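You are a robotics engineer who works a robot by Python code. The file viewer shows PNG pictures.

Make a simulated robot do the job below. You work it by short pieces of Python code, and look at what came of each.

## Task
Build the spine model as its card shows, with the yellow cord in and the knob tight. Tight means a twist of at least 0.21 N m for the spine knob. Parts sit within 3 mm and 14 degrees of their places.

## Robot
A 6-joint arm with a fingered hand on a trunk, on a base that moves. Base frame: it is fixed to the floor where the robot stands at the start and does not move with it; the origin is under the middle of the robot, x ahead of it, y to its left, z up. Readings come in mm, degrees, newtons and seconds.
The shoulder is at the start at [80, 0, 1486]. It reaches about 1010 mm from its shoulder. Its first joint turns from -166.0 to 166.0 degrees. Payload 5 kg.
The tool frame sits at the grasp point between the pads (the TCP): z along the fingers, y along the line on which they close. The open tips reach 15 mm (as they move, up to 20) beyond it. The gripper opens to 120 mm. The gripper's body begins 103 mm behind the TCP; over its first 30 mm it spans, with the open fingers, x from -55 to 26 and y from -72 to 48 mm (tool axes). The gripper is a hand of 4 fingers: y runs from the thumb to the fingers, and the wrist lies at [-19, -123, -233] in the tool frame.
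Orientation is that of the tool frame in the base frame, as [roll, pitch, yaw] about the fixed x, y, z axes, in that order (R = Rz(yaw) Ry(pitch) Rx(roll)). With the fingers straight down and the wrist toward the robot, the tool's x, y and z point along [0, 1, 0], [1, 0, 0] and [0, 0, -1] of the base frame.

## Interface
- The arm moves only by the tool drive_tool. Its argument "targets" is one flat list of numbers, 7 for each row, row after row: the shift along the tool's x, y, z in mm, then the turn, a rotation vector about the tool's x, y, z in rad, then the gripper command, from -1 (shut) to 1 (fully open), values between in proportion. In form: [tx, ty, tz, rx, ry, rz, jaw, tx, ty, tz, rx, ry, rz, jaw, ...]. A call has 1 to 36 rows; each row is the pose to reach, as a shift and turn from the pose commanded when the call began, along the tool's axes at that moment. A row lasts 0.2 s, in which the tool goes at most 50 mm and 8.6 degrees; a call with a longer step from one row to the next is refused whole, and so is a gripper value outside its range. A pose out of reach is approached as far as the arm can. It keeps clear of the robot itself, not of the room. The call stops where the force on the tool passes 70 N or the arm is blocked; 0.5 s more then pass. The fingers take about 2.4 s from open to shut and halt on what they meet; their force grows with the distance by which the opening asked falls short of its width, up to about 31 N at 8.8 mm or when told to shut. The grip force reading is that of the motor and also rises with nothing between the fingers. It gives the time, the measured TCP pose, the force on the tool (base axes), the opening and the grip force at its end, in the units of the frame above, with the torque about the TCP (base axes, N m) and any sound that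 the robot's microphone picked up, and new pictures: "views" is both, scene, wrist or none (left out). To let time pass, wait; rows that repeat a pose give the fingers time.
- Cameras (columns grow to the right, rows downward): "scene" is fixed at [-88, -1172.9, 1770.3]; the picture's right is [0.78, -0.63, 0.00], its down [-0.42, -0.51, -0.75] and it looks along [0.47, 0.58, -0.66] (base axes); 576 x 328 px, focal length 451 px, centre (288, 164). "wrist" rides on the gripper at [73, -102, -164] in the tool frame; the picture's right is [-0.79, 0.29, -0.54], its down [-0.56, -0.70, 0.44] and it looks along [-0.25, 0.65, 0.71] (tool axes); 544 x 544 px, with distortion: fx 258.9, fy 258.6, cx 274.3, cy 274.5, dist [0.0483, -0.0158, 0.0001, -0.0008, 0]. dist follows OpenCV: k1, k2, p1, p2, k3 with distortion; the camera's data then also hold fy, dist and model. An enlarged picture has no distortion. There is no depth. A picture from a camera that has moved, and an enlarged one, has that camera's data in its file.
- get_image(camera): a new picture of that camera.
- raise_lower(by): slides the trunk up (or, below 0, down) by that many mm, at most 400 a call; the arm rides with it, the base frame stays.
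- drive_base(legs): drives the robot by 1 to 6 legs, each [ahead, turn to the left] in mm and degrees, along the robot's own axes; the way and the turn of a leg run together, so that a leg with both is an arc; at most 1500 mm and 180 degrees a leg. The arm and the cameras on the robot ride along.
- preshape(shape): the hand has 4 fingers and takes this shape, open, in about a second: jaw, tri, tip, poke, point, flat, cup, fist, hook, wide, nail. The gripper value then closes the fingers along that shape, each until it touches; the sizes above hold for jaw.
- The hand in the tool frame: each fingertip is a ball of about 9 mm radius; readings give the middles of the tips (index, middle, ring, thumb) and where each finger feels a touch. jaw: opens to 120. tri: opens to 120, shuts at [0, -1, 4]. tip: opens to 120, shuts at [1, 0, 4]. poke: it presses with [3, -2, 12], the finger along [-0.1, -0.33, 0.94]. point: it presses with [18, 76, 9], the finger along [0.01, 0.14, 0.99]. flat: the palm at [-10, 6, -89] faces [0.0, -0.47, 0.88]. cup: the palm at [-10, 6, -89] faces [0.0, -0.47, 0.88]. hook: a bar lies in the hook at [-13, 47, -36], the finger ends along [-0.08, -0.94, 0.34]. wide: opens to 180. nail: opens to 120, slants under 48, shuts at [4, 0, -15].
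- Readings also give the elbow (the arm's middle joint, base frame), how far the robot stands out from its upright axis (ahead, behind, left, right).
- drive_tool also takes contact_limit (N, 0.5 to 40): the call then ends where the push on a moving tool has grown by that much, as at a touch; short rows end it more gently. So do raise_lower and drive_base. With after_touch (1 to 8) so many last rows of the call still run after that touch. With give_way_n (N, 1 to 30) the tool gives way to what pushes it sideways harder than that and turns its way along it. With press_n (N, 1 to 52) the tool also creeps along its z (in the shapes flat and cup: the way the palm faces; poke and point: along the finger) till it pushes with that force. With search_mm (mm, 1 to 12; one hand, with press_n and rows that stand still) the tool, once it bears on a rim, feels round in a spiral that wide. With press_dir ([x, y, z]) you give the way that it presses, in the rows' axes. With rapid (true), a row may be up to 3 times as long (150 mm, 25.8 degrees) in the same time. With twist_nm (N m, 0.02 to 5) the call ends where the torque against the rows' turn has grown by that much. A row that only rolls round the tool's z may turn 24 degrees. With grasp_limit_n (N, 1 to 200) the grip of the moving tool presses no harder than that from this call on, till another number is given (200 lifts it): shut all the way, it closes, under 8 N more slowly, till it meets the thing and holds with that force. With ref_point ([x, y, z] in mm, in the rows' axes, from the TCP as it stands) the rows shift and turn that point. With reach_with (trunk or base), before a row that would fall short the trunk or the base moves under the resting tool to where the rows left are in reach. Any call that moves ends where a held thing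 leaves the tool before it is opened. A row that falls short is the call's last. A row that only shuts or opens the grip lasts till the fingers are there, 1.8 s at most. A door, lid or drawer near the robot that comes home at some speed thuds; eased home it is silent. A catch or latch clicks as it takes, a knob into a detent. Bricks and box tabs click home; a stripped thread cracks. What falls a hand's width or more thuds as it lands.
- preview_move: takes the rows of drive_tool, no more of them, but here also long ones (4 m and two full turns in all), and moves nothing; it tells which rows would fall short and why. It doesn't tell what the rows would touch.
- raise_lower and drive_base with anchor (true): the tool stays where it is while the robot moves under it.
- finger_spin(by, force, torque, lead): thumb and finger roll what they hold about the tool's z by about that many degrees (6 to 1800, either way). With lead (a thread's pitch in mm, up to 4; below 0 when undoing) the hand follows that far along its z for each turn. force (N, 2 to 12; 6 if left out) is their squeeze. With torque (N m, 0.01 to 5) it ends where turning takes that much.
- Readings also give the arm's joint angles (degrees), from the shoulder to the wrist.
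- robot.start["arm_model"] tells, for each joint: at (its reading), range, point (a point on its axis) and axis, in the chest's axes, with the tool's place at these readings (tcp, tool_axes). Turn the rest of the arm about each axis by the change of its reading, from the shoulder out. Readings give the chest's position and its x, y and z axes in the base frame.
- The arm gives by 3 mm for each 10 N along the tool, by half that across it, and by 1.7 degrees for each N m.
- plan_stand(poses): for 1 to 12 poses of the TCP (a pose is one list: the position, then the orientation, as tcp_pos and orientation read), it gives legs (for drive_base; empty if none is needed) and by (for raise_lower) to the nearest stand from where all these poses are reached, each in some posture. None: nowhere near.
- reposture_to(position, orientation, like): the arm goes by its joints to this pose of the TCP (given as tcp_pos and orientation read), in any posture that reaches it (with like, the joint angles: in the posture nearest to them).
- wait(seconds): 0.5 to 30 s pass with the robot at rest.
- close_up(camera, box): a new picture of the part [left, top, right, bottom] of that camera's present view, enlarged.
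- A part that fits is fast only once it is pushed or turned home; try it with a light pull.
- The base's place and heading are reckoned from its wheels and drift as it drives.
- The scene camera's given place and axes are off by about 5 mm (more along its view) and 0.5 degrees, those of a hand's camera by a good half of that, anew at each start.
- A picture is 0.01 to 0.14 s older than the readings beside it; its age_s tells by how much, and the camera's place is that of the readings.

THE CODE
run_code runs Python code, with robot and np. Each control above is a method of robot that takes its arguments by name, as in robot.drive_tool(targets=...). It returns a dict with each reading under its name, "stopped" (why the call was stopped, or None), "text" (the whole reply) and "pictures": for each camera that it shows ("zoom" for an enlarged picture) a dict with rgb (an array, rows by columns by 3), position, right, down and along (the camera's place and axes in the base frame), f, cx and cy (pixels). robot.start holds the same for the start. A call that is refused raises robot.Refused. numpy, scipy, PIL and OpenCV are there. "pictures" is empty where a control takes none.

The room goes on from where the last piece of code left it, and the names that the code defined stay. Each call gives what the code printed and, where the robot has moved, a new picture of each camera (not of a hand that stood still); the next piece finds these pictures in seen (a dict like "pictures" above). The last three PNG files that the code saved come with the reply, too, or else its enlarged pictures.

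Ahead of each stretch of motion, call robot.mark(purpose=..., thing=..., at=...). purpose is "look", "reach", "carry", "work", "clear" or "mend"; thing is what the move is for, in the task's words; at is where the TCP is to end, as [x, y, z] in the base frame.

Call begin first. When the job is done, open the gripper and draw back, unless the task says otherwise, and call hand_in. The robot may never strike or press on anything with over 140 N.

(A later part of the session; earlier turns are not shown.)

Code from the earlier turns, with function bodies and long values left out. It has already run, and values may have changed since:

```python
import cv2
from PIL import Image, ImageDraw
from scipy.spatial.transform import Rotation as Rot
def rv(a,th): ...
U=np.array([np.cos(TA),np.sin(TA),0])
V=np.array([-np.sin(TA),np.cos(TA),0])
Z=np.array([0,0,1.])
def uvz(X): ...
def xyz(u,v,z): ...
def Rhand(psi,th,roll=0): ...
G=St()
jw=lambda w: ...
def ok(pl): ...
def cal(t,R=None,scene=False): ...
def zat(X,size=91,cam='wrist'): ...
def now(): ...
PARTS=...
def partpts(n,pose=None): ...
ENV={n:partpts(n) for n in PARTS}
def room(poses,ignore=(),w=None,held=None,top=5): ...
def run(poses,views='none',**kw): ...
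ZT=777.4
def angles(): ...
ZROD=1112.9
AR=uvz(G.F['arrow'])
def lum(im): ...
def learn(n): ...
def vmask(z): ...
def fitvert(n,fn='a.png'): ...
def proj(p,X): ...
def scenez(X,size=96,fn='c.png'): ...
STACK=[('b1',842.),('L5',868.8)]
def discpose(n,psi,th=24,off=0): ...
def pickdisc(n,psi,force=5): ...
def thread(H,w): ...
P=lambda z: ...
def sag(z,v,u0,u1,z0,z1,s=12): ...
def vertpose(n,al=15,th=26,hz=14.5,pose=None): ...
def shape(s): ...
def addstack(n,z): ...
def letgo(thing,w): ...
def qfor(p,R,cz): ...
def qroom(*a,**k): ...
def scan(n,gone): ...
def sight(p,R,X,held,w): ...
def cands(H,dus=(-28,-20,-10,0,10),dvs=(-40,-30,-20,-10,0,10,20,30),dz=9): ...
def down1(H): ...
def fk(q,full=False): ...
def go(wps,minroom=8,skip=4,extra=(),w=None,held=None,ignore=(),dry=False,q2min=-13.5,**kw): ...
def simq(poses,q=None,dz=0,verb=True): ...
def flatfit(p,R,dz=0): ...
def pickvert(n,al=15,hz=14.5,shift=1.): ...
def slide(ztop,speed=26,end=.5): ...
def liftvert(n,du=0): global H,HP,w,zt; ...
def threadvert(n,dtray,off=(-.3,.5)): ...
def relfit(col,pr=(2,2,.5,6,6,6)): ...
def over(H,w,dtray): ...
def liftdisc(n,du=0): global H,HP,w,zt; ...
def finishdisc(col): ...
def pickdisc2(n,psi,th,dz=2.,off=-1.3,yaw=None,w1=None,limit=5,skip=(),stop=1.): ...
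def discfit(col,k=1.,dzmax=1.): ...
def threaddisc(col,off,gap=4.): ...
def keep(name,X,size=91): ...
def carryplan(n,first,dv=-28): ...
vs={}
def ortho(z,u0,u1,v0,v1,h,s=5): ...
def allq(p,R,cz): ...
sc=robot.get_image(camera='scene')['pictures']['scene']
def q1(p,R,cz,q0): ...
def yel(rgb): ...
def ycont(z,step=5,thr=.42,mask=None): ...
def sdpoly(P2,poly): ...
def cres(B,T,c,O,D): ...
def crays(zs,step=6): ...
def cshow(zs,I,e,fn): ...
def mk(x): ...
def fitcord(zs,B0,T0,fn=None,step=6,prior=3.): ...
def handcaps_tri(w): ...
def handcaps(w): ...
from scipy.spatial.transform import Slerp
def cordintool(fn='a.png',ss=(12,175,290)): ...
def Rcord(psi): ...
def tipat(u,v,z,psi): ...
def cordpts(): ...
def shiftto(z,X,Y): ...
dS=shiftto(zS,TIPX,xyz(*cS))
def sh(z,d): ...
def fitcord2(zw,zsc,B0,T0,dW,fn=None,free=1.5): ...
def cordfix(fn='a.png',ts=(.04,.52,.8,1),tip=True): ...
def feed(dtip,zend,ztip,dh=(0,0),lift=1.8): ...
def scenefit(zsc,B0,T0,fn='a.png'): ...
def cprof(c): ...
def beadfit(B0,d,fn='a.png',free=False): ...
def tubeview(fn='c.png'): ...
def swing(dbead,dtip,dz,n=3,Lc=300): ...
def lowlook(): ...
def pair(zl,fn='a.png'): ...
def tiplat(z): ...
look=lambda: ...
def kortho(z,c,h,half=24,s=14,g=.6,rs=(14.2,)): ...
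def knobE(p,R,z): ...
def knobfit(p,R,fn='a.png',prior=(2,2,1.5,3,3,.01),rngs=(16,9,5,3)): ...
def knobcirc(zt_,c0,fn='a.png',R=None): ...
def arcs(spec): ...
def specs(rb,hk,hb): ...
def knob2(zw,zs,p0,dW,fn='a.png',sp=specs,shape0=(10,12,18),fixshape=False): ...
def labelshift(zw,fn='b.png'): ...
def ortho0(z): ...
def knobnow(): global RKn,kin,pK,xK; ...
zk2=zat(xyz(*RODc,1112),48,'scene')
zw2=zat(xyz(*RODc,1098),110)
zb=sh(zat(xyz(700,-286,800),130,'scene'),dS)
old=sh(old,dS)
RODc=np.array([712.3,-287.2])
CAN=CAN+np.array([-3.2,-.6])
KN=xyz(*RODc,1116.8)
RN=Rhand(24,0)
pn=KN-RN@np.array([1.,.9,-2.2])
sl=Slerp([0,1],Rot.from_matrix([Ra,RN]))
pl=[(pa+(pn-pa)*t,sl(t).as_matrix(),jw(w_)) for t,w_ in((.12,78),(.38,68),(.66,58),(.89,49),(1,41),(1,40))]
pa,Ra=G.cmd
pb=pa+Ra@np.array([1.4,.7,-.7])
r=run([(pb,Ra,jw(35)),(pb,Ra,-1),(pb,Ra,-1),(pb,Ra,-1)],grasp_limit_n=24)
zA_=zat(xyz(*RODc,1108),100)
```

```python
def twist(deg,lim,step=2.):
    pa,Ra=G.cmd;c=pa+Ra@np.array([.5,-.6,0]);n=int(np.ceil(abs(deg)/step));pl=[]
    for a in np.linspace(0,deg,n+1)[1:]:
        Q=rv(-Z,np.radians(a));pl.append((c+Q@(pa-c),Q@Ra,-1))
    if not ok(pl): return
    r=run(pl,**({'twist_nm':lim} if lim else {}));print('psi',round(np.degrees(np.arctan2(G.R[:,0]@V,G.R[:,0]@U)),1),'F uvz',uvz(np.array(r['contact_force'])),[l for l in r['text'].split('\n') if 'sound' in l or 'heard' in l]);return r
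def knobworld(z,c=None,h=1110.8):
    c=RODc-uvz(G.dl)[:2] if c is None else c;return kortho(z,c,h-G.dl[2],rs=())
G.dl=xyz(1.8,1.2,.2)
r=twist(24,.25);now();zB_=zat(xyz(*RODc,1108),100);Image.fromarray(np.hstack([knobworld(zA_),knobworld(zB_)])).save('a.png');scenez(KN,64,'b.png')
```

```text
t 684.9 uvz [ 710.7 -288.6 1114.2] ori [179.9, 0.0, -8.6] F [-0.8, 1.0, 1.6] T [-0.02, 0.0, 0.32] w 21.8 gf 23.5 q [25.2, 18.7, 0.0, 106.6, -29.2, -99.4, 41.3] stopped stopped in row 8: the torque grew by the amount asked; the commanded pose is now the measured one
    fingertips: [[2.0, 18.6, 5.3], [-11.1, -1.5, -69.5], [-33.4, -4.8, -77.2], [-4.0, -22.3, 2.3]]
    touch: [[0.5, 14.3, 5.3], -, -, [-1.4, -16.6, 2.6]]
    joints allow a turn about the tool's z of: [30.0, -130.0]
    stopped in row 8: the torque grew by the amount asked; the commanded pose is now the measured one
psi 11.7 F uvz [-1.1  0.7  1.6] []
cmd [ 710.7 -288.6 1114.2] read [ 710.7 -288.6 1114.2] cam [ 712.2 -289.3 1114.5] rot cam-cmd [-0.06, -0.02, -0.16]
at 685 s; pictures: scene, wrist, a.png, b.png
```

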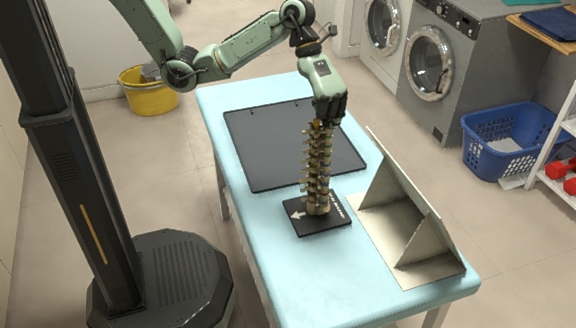

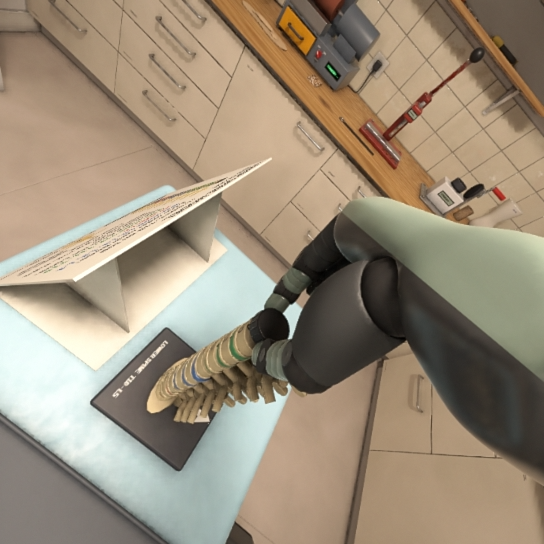

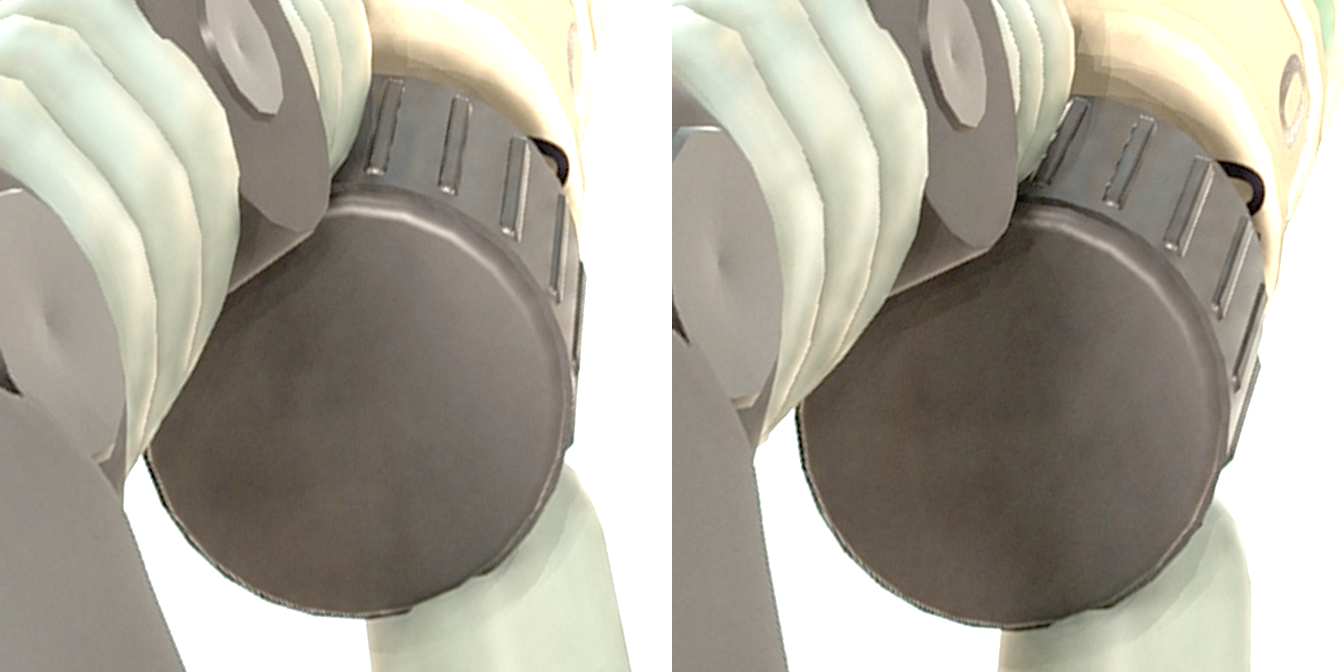

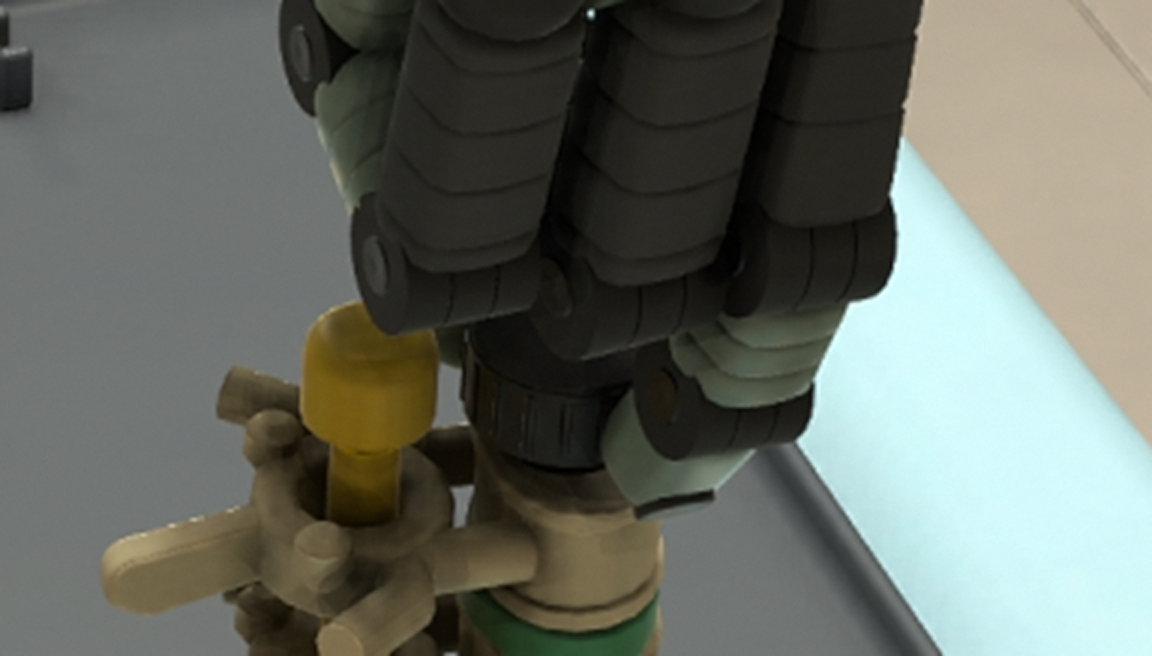

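```python
pa,Ra=G.cmd;pe=xyz(630,-200,1195)
robot.mark(purpose='clear',thing='black knob',at=list(pe))
r=run([(pa,Ra,jw(46))]*2,grasp_limit_n=200);now()
wps=[(pa+Z*42,Ra,jw(60),16),(xyz(690,-255,1183),Rhand(18,6),jw(90),30),(pe,Rhand(22,14),1)]
if go(wps,minroom=2,skip=0):
    now();scenez(xyz(700,-286,1060),110,'a.png');scenez(xyz(700,-286,890),130,'b.png')
```

```text
t 686.5 uvz [ 711.1 -287.7 1114.4] ori [179.9, 0.1, -9.2] F [0.8, -0.2, 0.0] T [0.03, -0.03, 0.0] w 45.7 gf 0.1 q [25.1, 18.9, 0.0, 106.4, -29.5, -99.7, 41.8] stopped None
    mean force: [-0.07, 0.28, 0.17]
    fingertips: [[-0.1, 32.0, 4.8], [-10.7, -5.5, -55.9], [-33.3, -8.7, -65.8], [0.0, -32.7, 2.8]]
    joints allow a turn about the tool's z of: [30.0, -130.0]
cmd [ 710.7 -288.6 1114.2] read [ 711.1 -287.7 1114.4] cam [ 712.1 -288.9 1114.9] rot cam-cmd [0.09, 0.02, -0.66]
rows 7 ikerr 0.0 maxstep 10.4 min [  25.4    6.5    0.   107.3  -29.5 -108.6   34.5] max [  28.    21.     0.   139.7  -14.5 -100.7   40.4] end [  28.     6.5    0.   139.7  -14.5 -108.6   35.2]
arm room [('cord', (185, 0)), ('stack', (189, 0)), ('knob', (192, 0))]
room [('knob', (7.3, 'thumb', 0)), ('stack', (13.9, 'thumb', 0)), ('cord', (18.4, 'thumb', 0)), ('card', (141.7, 'index', 0))]
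t 688.4 uvz [ 629.  -198.  1194.6] ori [179.9, -13.9, 1.6] F [-0.7, 0.2, 0.4] T [-0.03, 0.01, -0.02] w 89.2 gf 0.0 q [27.4, 6.4, 0.0, 139.9, -15.1, -108.7, 35.6] stopped None
    fingertips: [[-0.5, 52.4, 5.4], [-10.7, -5.5, -55.9], [-33.3, -8.3, -65.1], [-0.7, -54.1, 3.5]]
    joints allow a turn about the tool's z of: [10.0, -100.0]
cmd [ 630. -200. 1195.] read [ 629.  -198.  1194.6] cam [ 631.2 -199.3 1195.5] rot cam-cmd [-0.04, 0.07, -0.27]
at 689 s; pictures: scene, wrist, a.png, b.png
```

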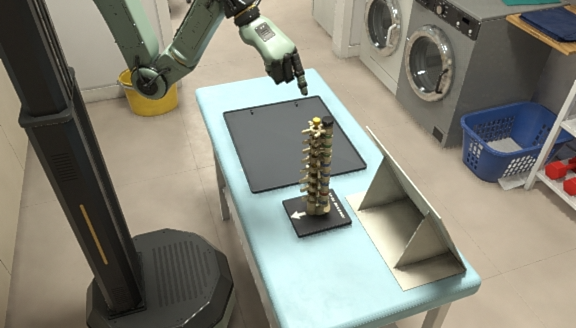

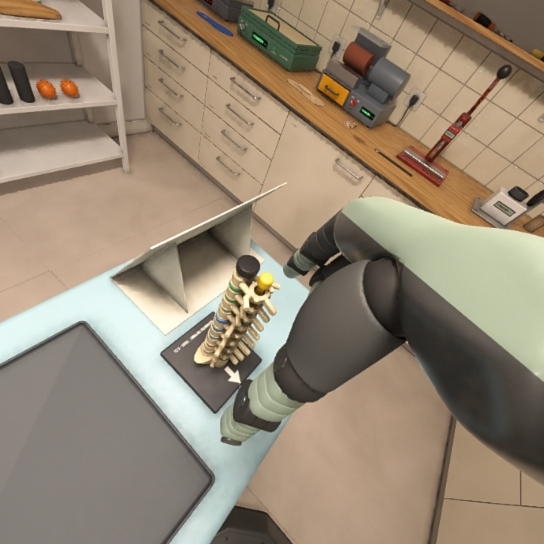

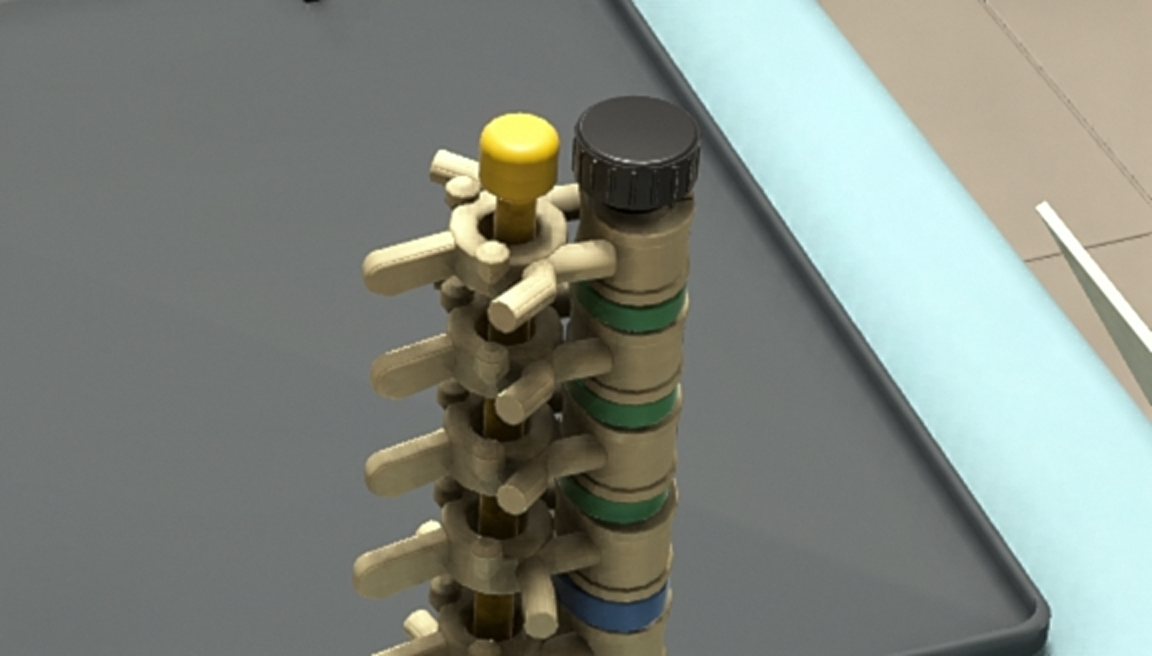

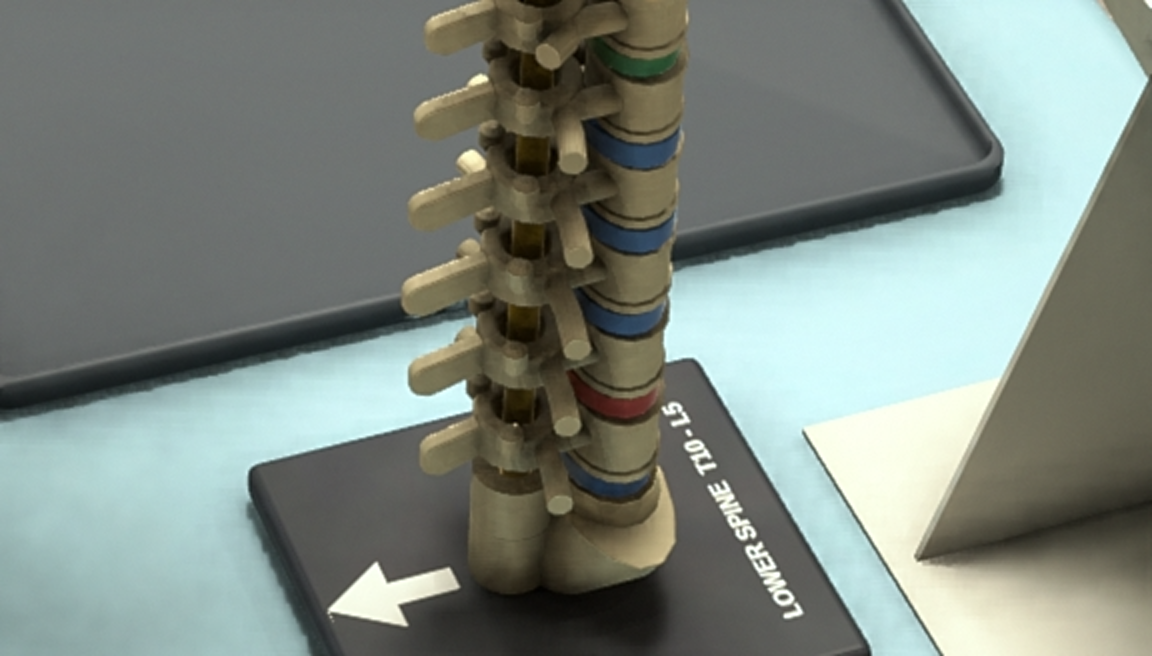

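```python
za=zat(xyz(695,-286,1075),91);zb=zat(xyz(695,-286,900),91)
Image.fromarray(np.hstack([cv2.resize((255*(z['rgb']/255.)**.8).astype(np.uint8),None,fx=1.5,fy=1.5,interpolation=cv2.INTER_CUBIC) for z in(za,zb)])).save('a.png')
zsA=sh(zat(xyz(700,-286,1060),110,'scene'),dS);zsB=sh(zat(xyz(700,-286,900),130,'scene'),dS)
vt=[(m,q) for m,q in STACK if m[0] in 'LT'];print([(m,round(q,1)) for m,q in STACK])
ims=[]
for m,q in vt:
    z=zsA if q>1000 else zsB;hh=PARTS[m][2]-ZT;im=ortho(z,630,735,-325,-250,q-hh/2,4)
    for a in(-14,0,14):
        d=np.array([-np.cos(np.radians(a)),np.sin(np.radians(a))]);p1=RODc+d*45;p2=RODc+d*80
        cv2.line(im,(int((p1[0]-630)*4),int((-250-p1[1])*4)),(int((p2[0]-630)*4),int((-250-p2[1])*4)),(0,255,0) if a==0 else (255,0,0),1)
    cv2.putText(im,m,(340,40),0,.8,(255,0,0),2);ims.append(im)
Image.fromarray(np.vstack([np.hstack(ims[:4]),np.hstack(ims[4:])])).save('b.png')
zsc=[zat(xyz(684,-286,1110),96,'scene'),zat(xyz(684,-286,1000),96,'scene'),zat(xyz(684,-286,890),96,'scene')]
x,lat=scenefit(zsc,xyz(*CAN,1124.5),xyz(*CAN,817),'c.png')
```

```text
[('b1', 842.0), ('L5', 868.8), ('red', 879.0), ('L4', 904.4), ('b3', 914.4), ('L3', np.float64(939.3)), ('b0', np.float64(949.3)), ('L2', 974.2), ('b2', 984.2), ('L1', 1008.4), ('g2', 1016.4), ('T12', 1039.4), ('g1', 1047.4), ('T11', 1069.4), ('g0', 1077.4), ('T10', np.float64(1098.1))]
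lat [ 9.2 -3.9  0. ] bead, tip shift to the right, up, dr [0.51, 0.59, -0.27, 0.05] n 309 inl 166
at 689 s; pictures: a.png, b.png, c.png
```

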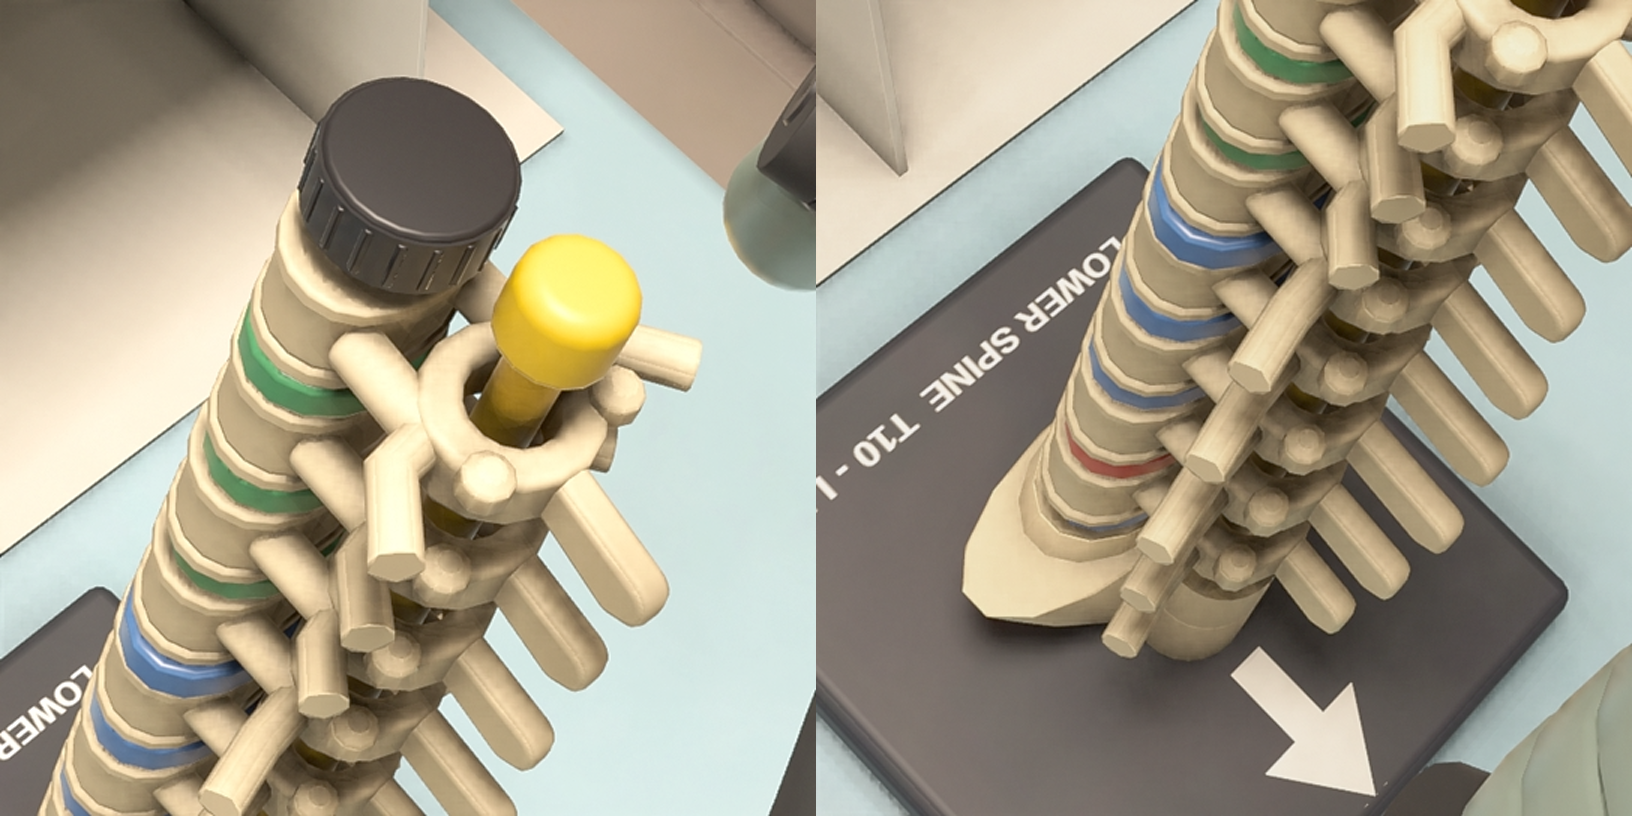

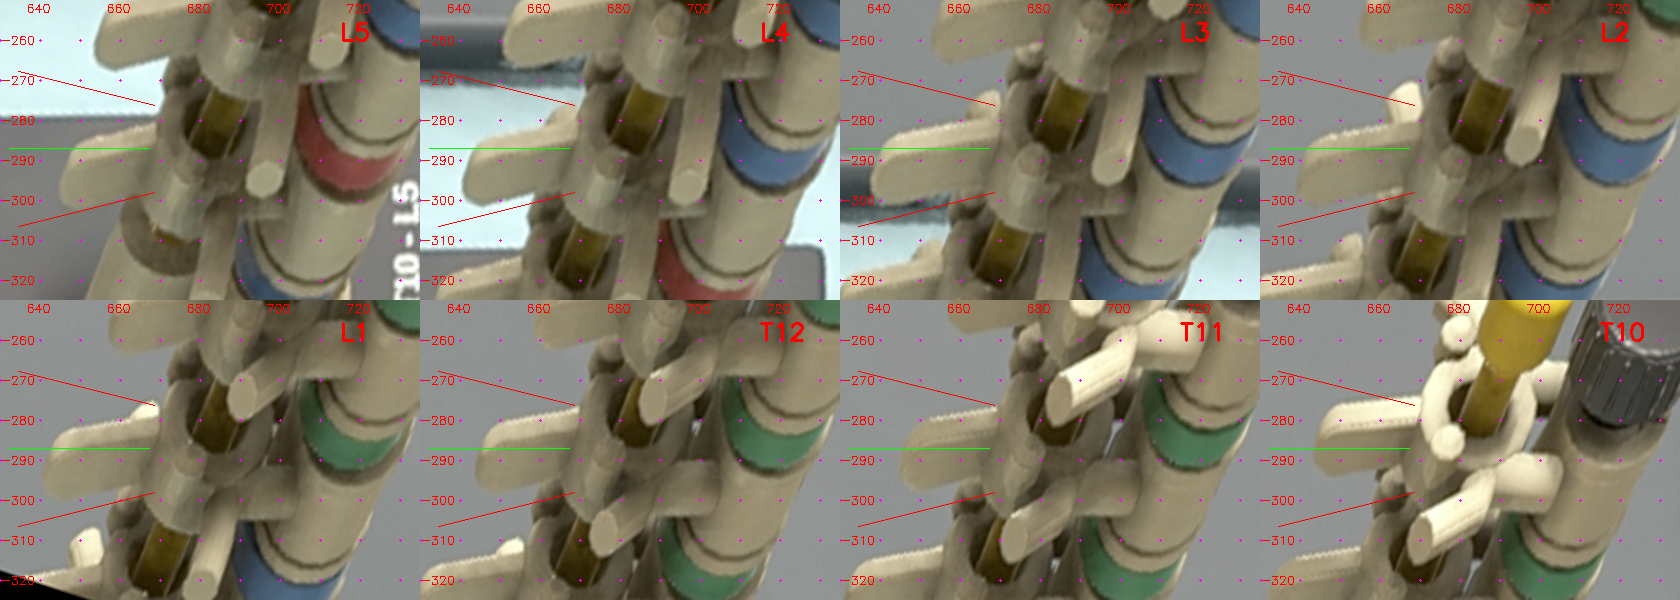

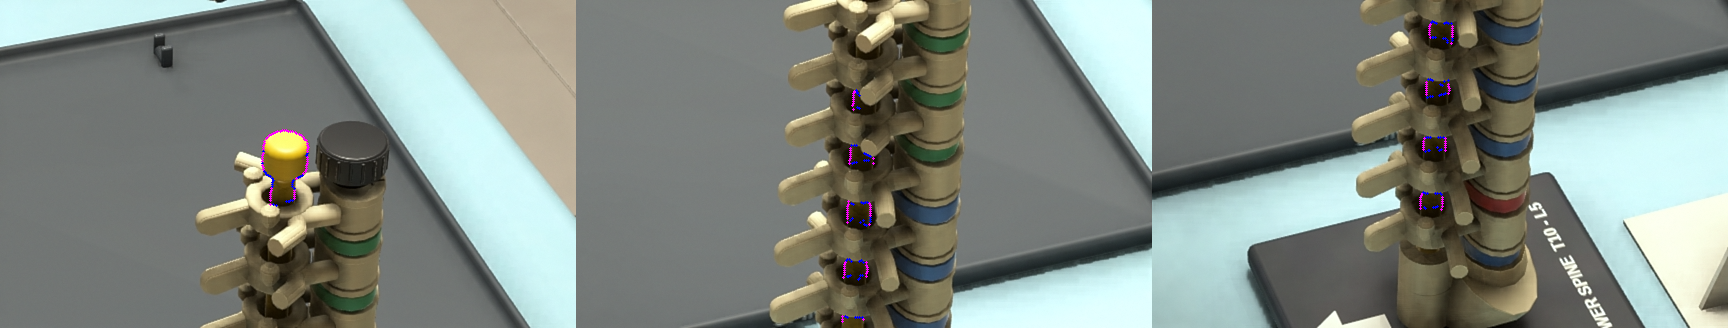

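Request:
hand_in()

```text
Handed in.
```

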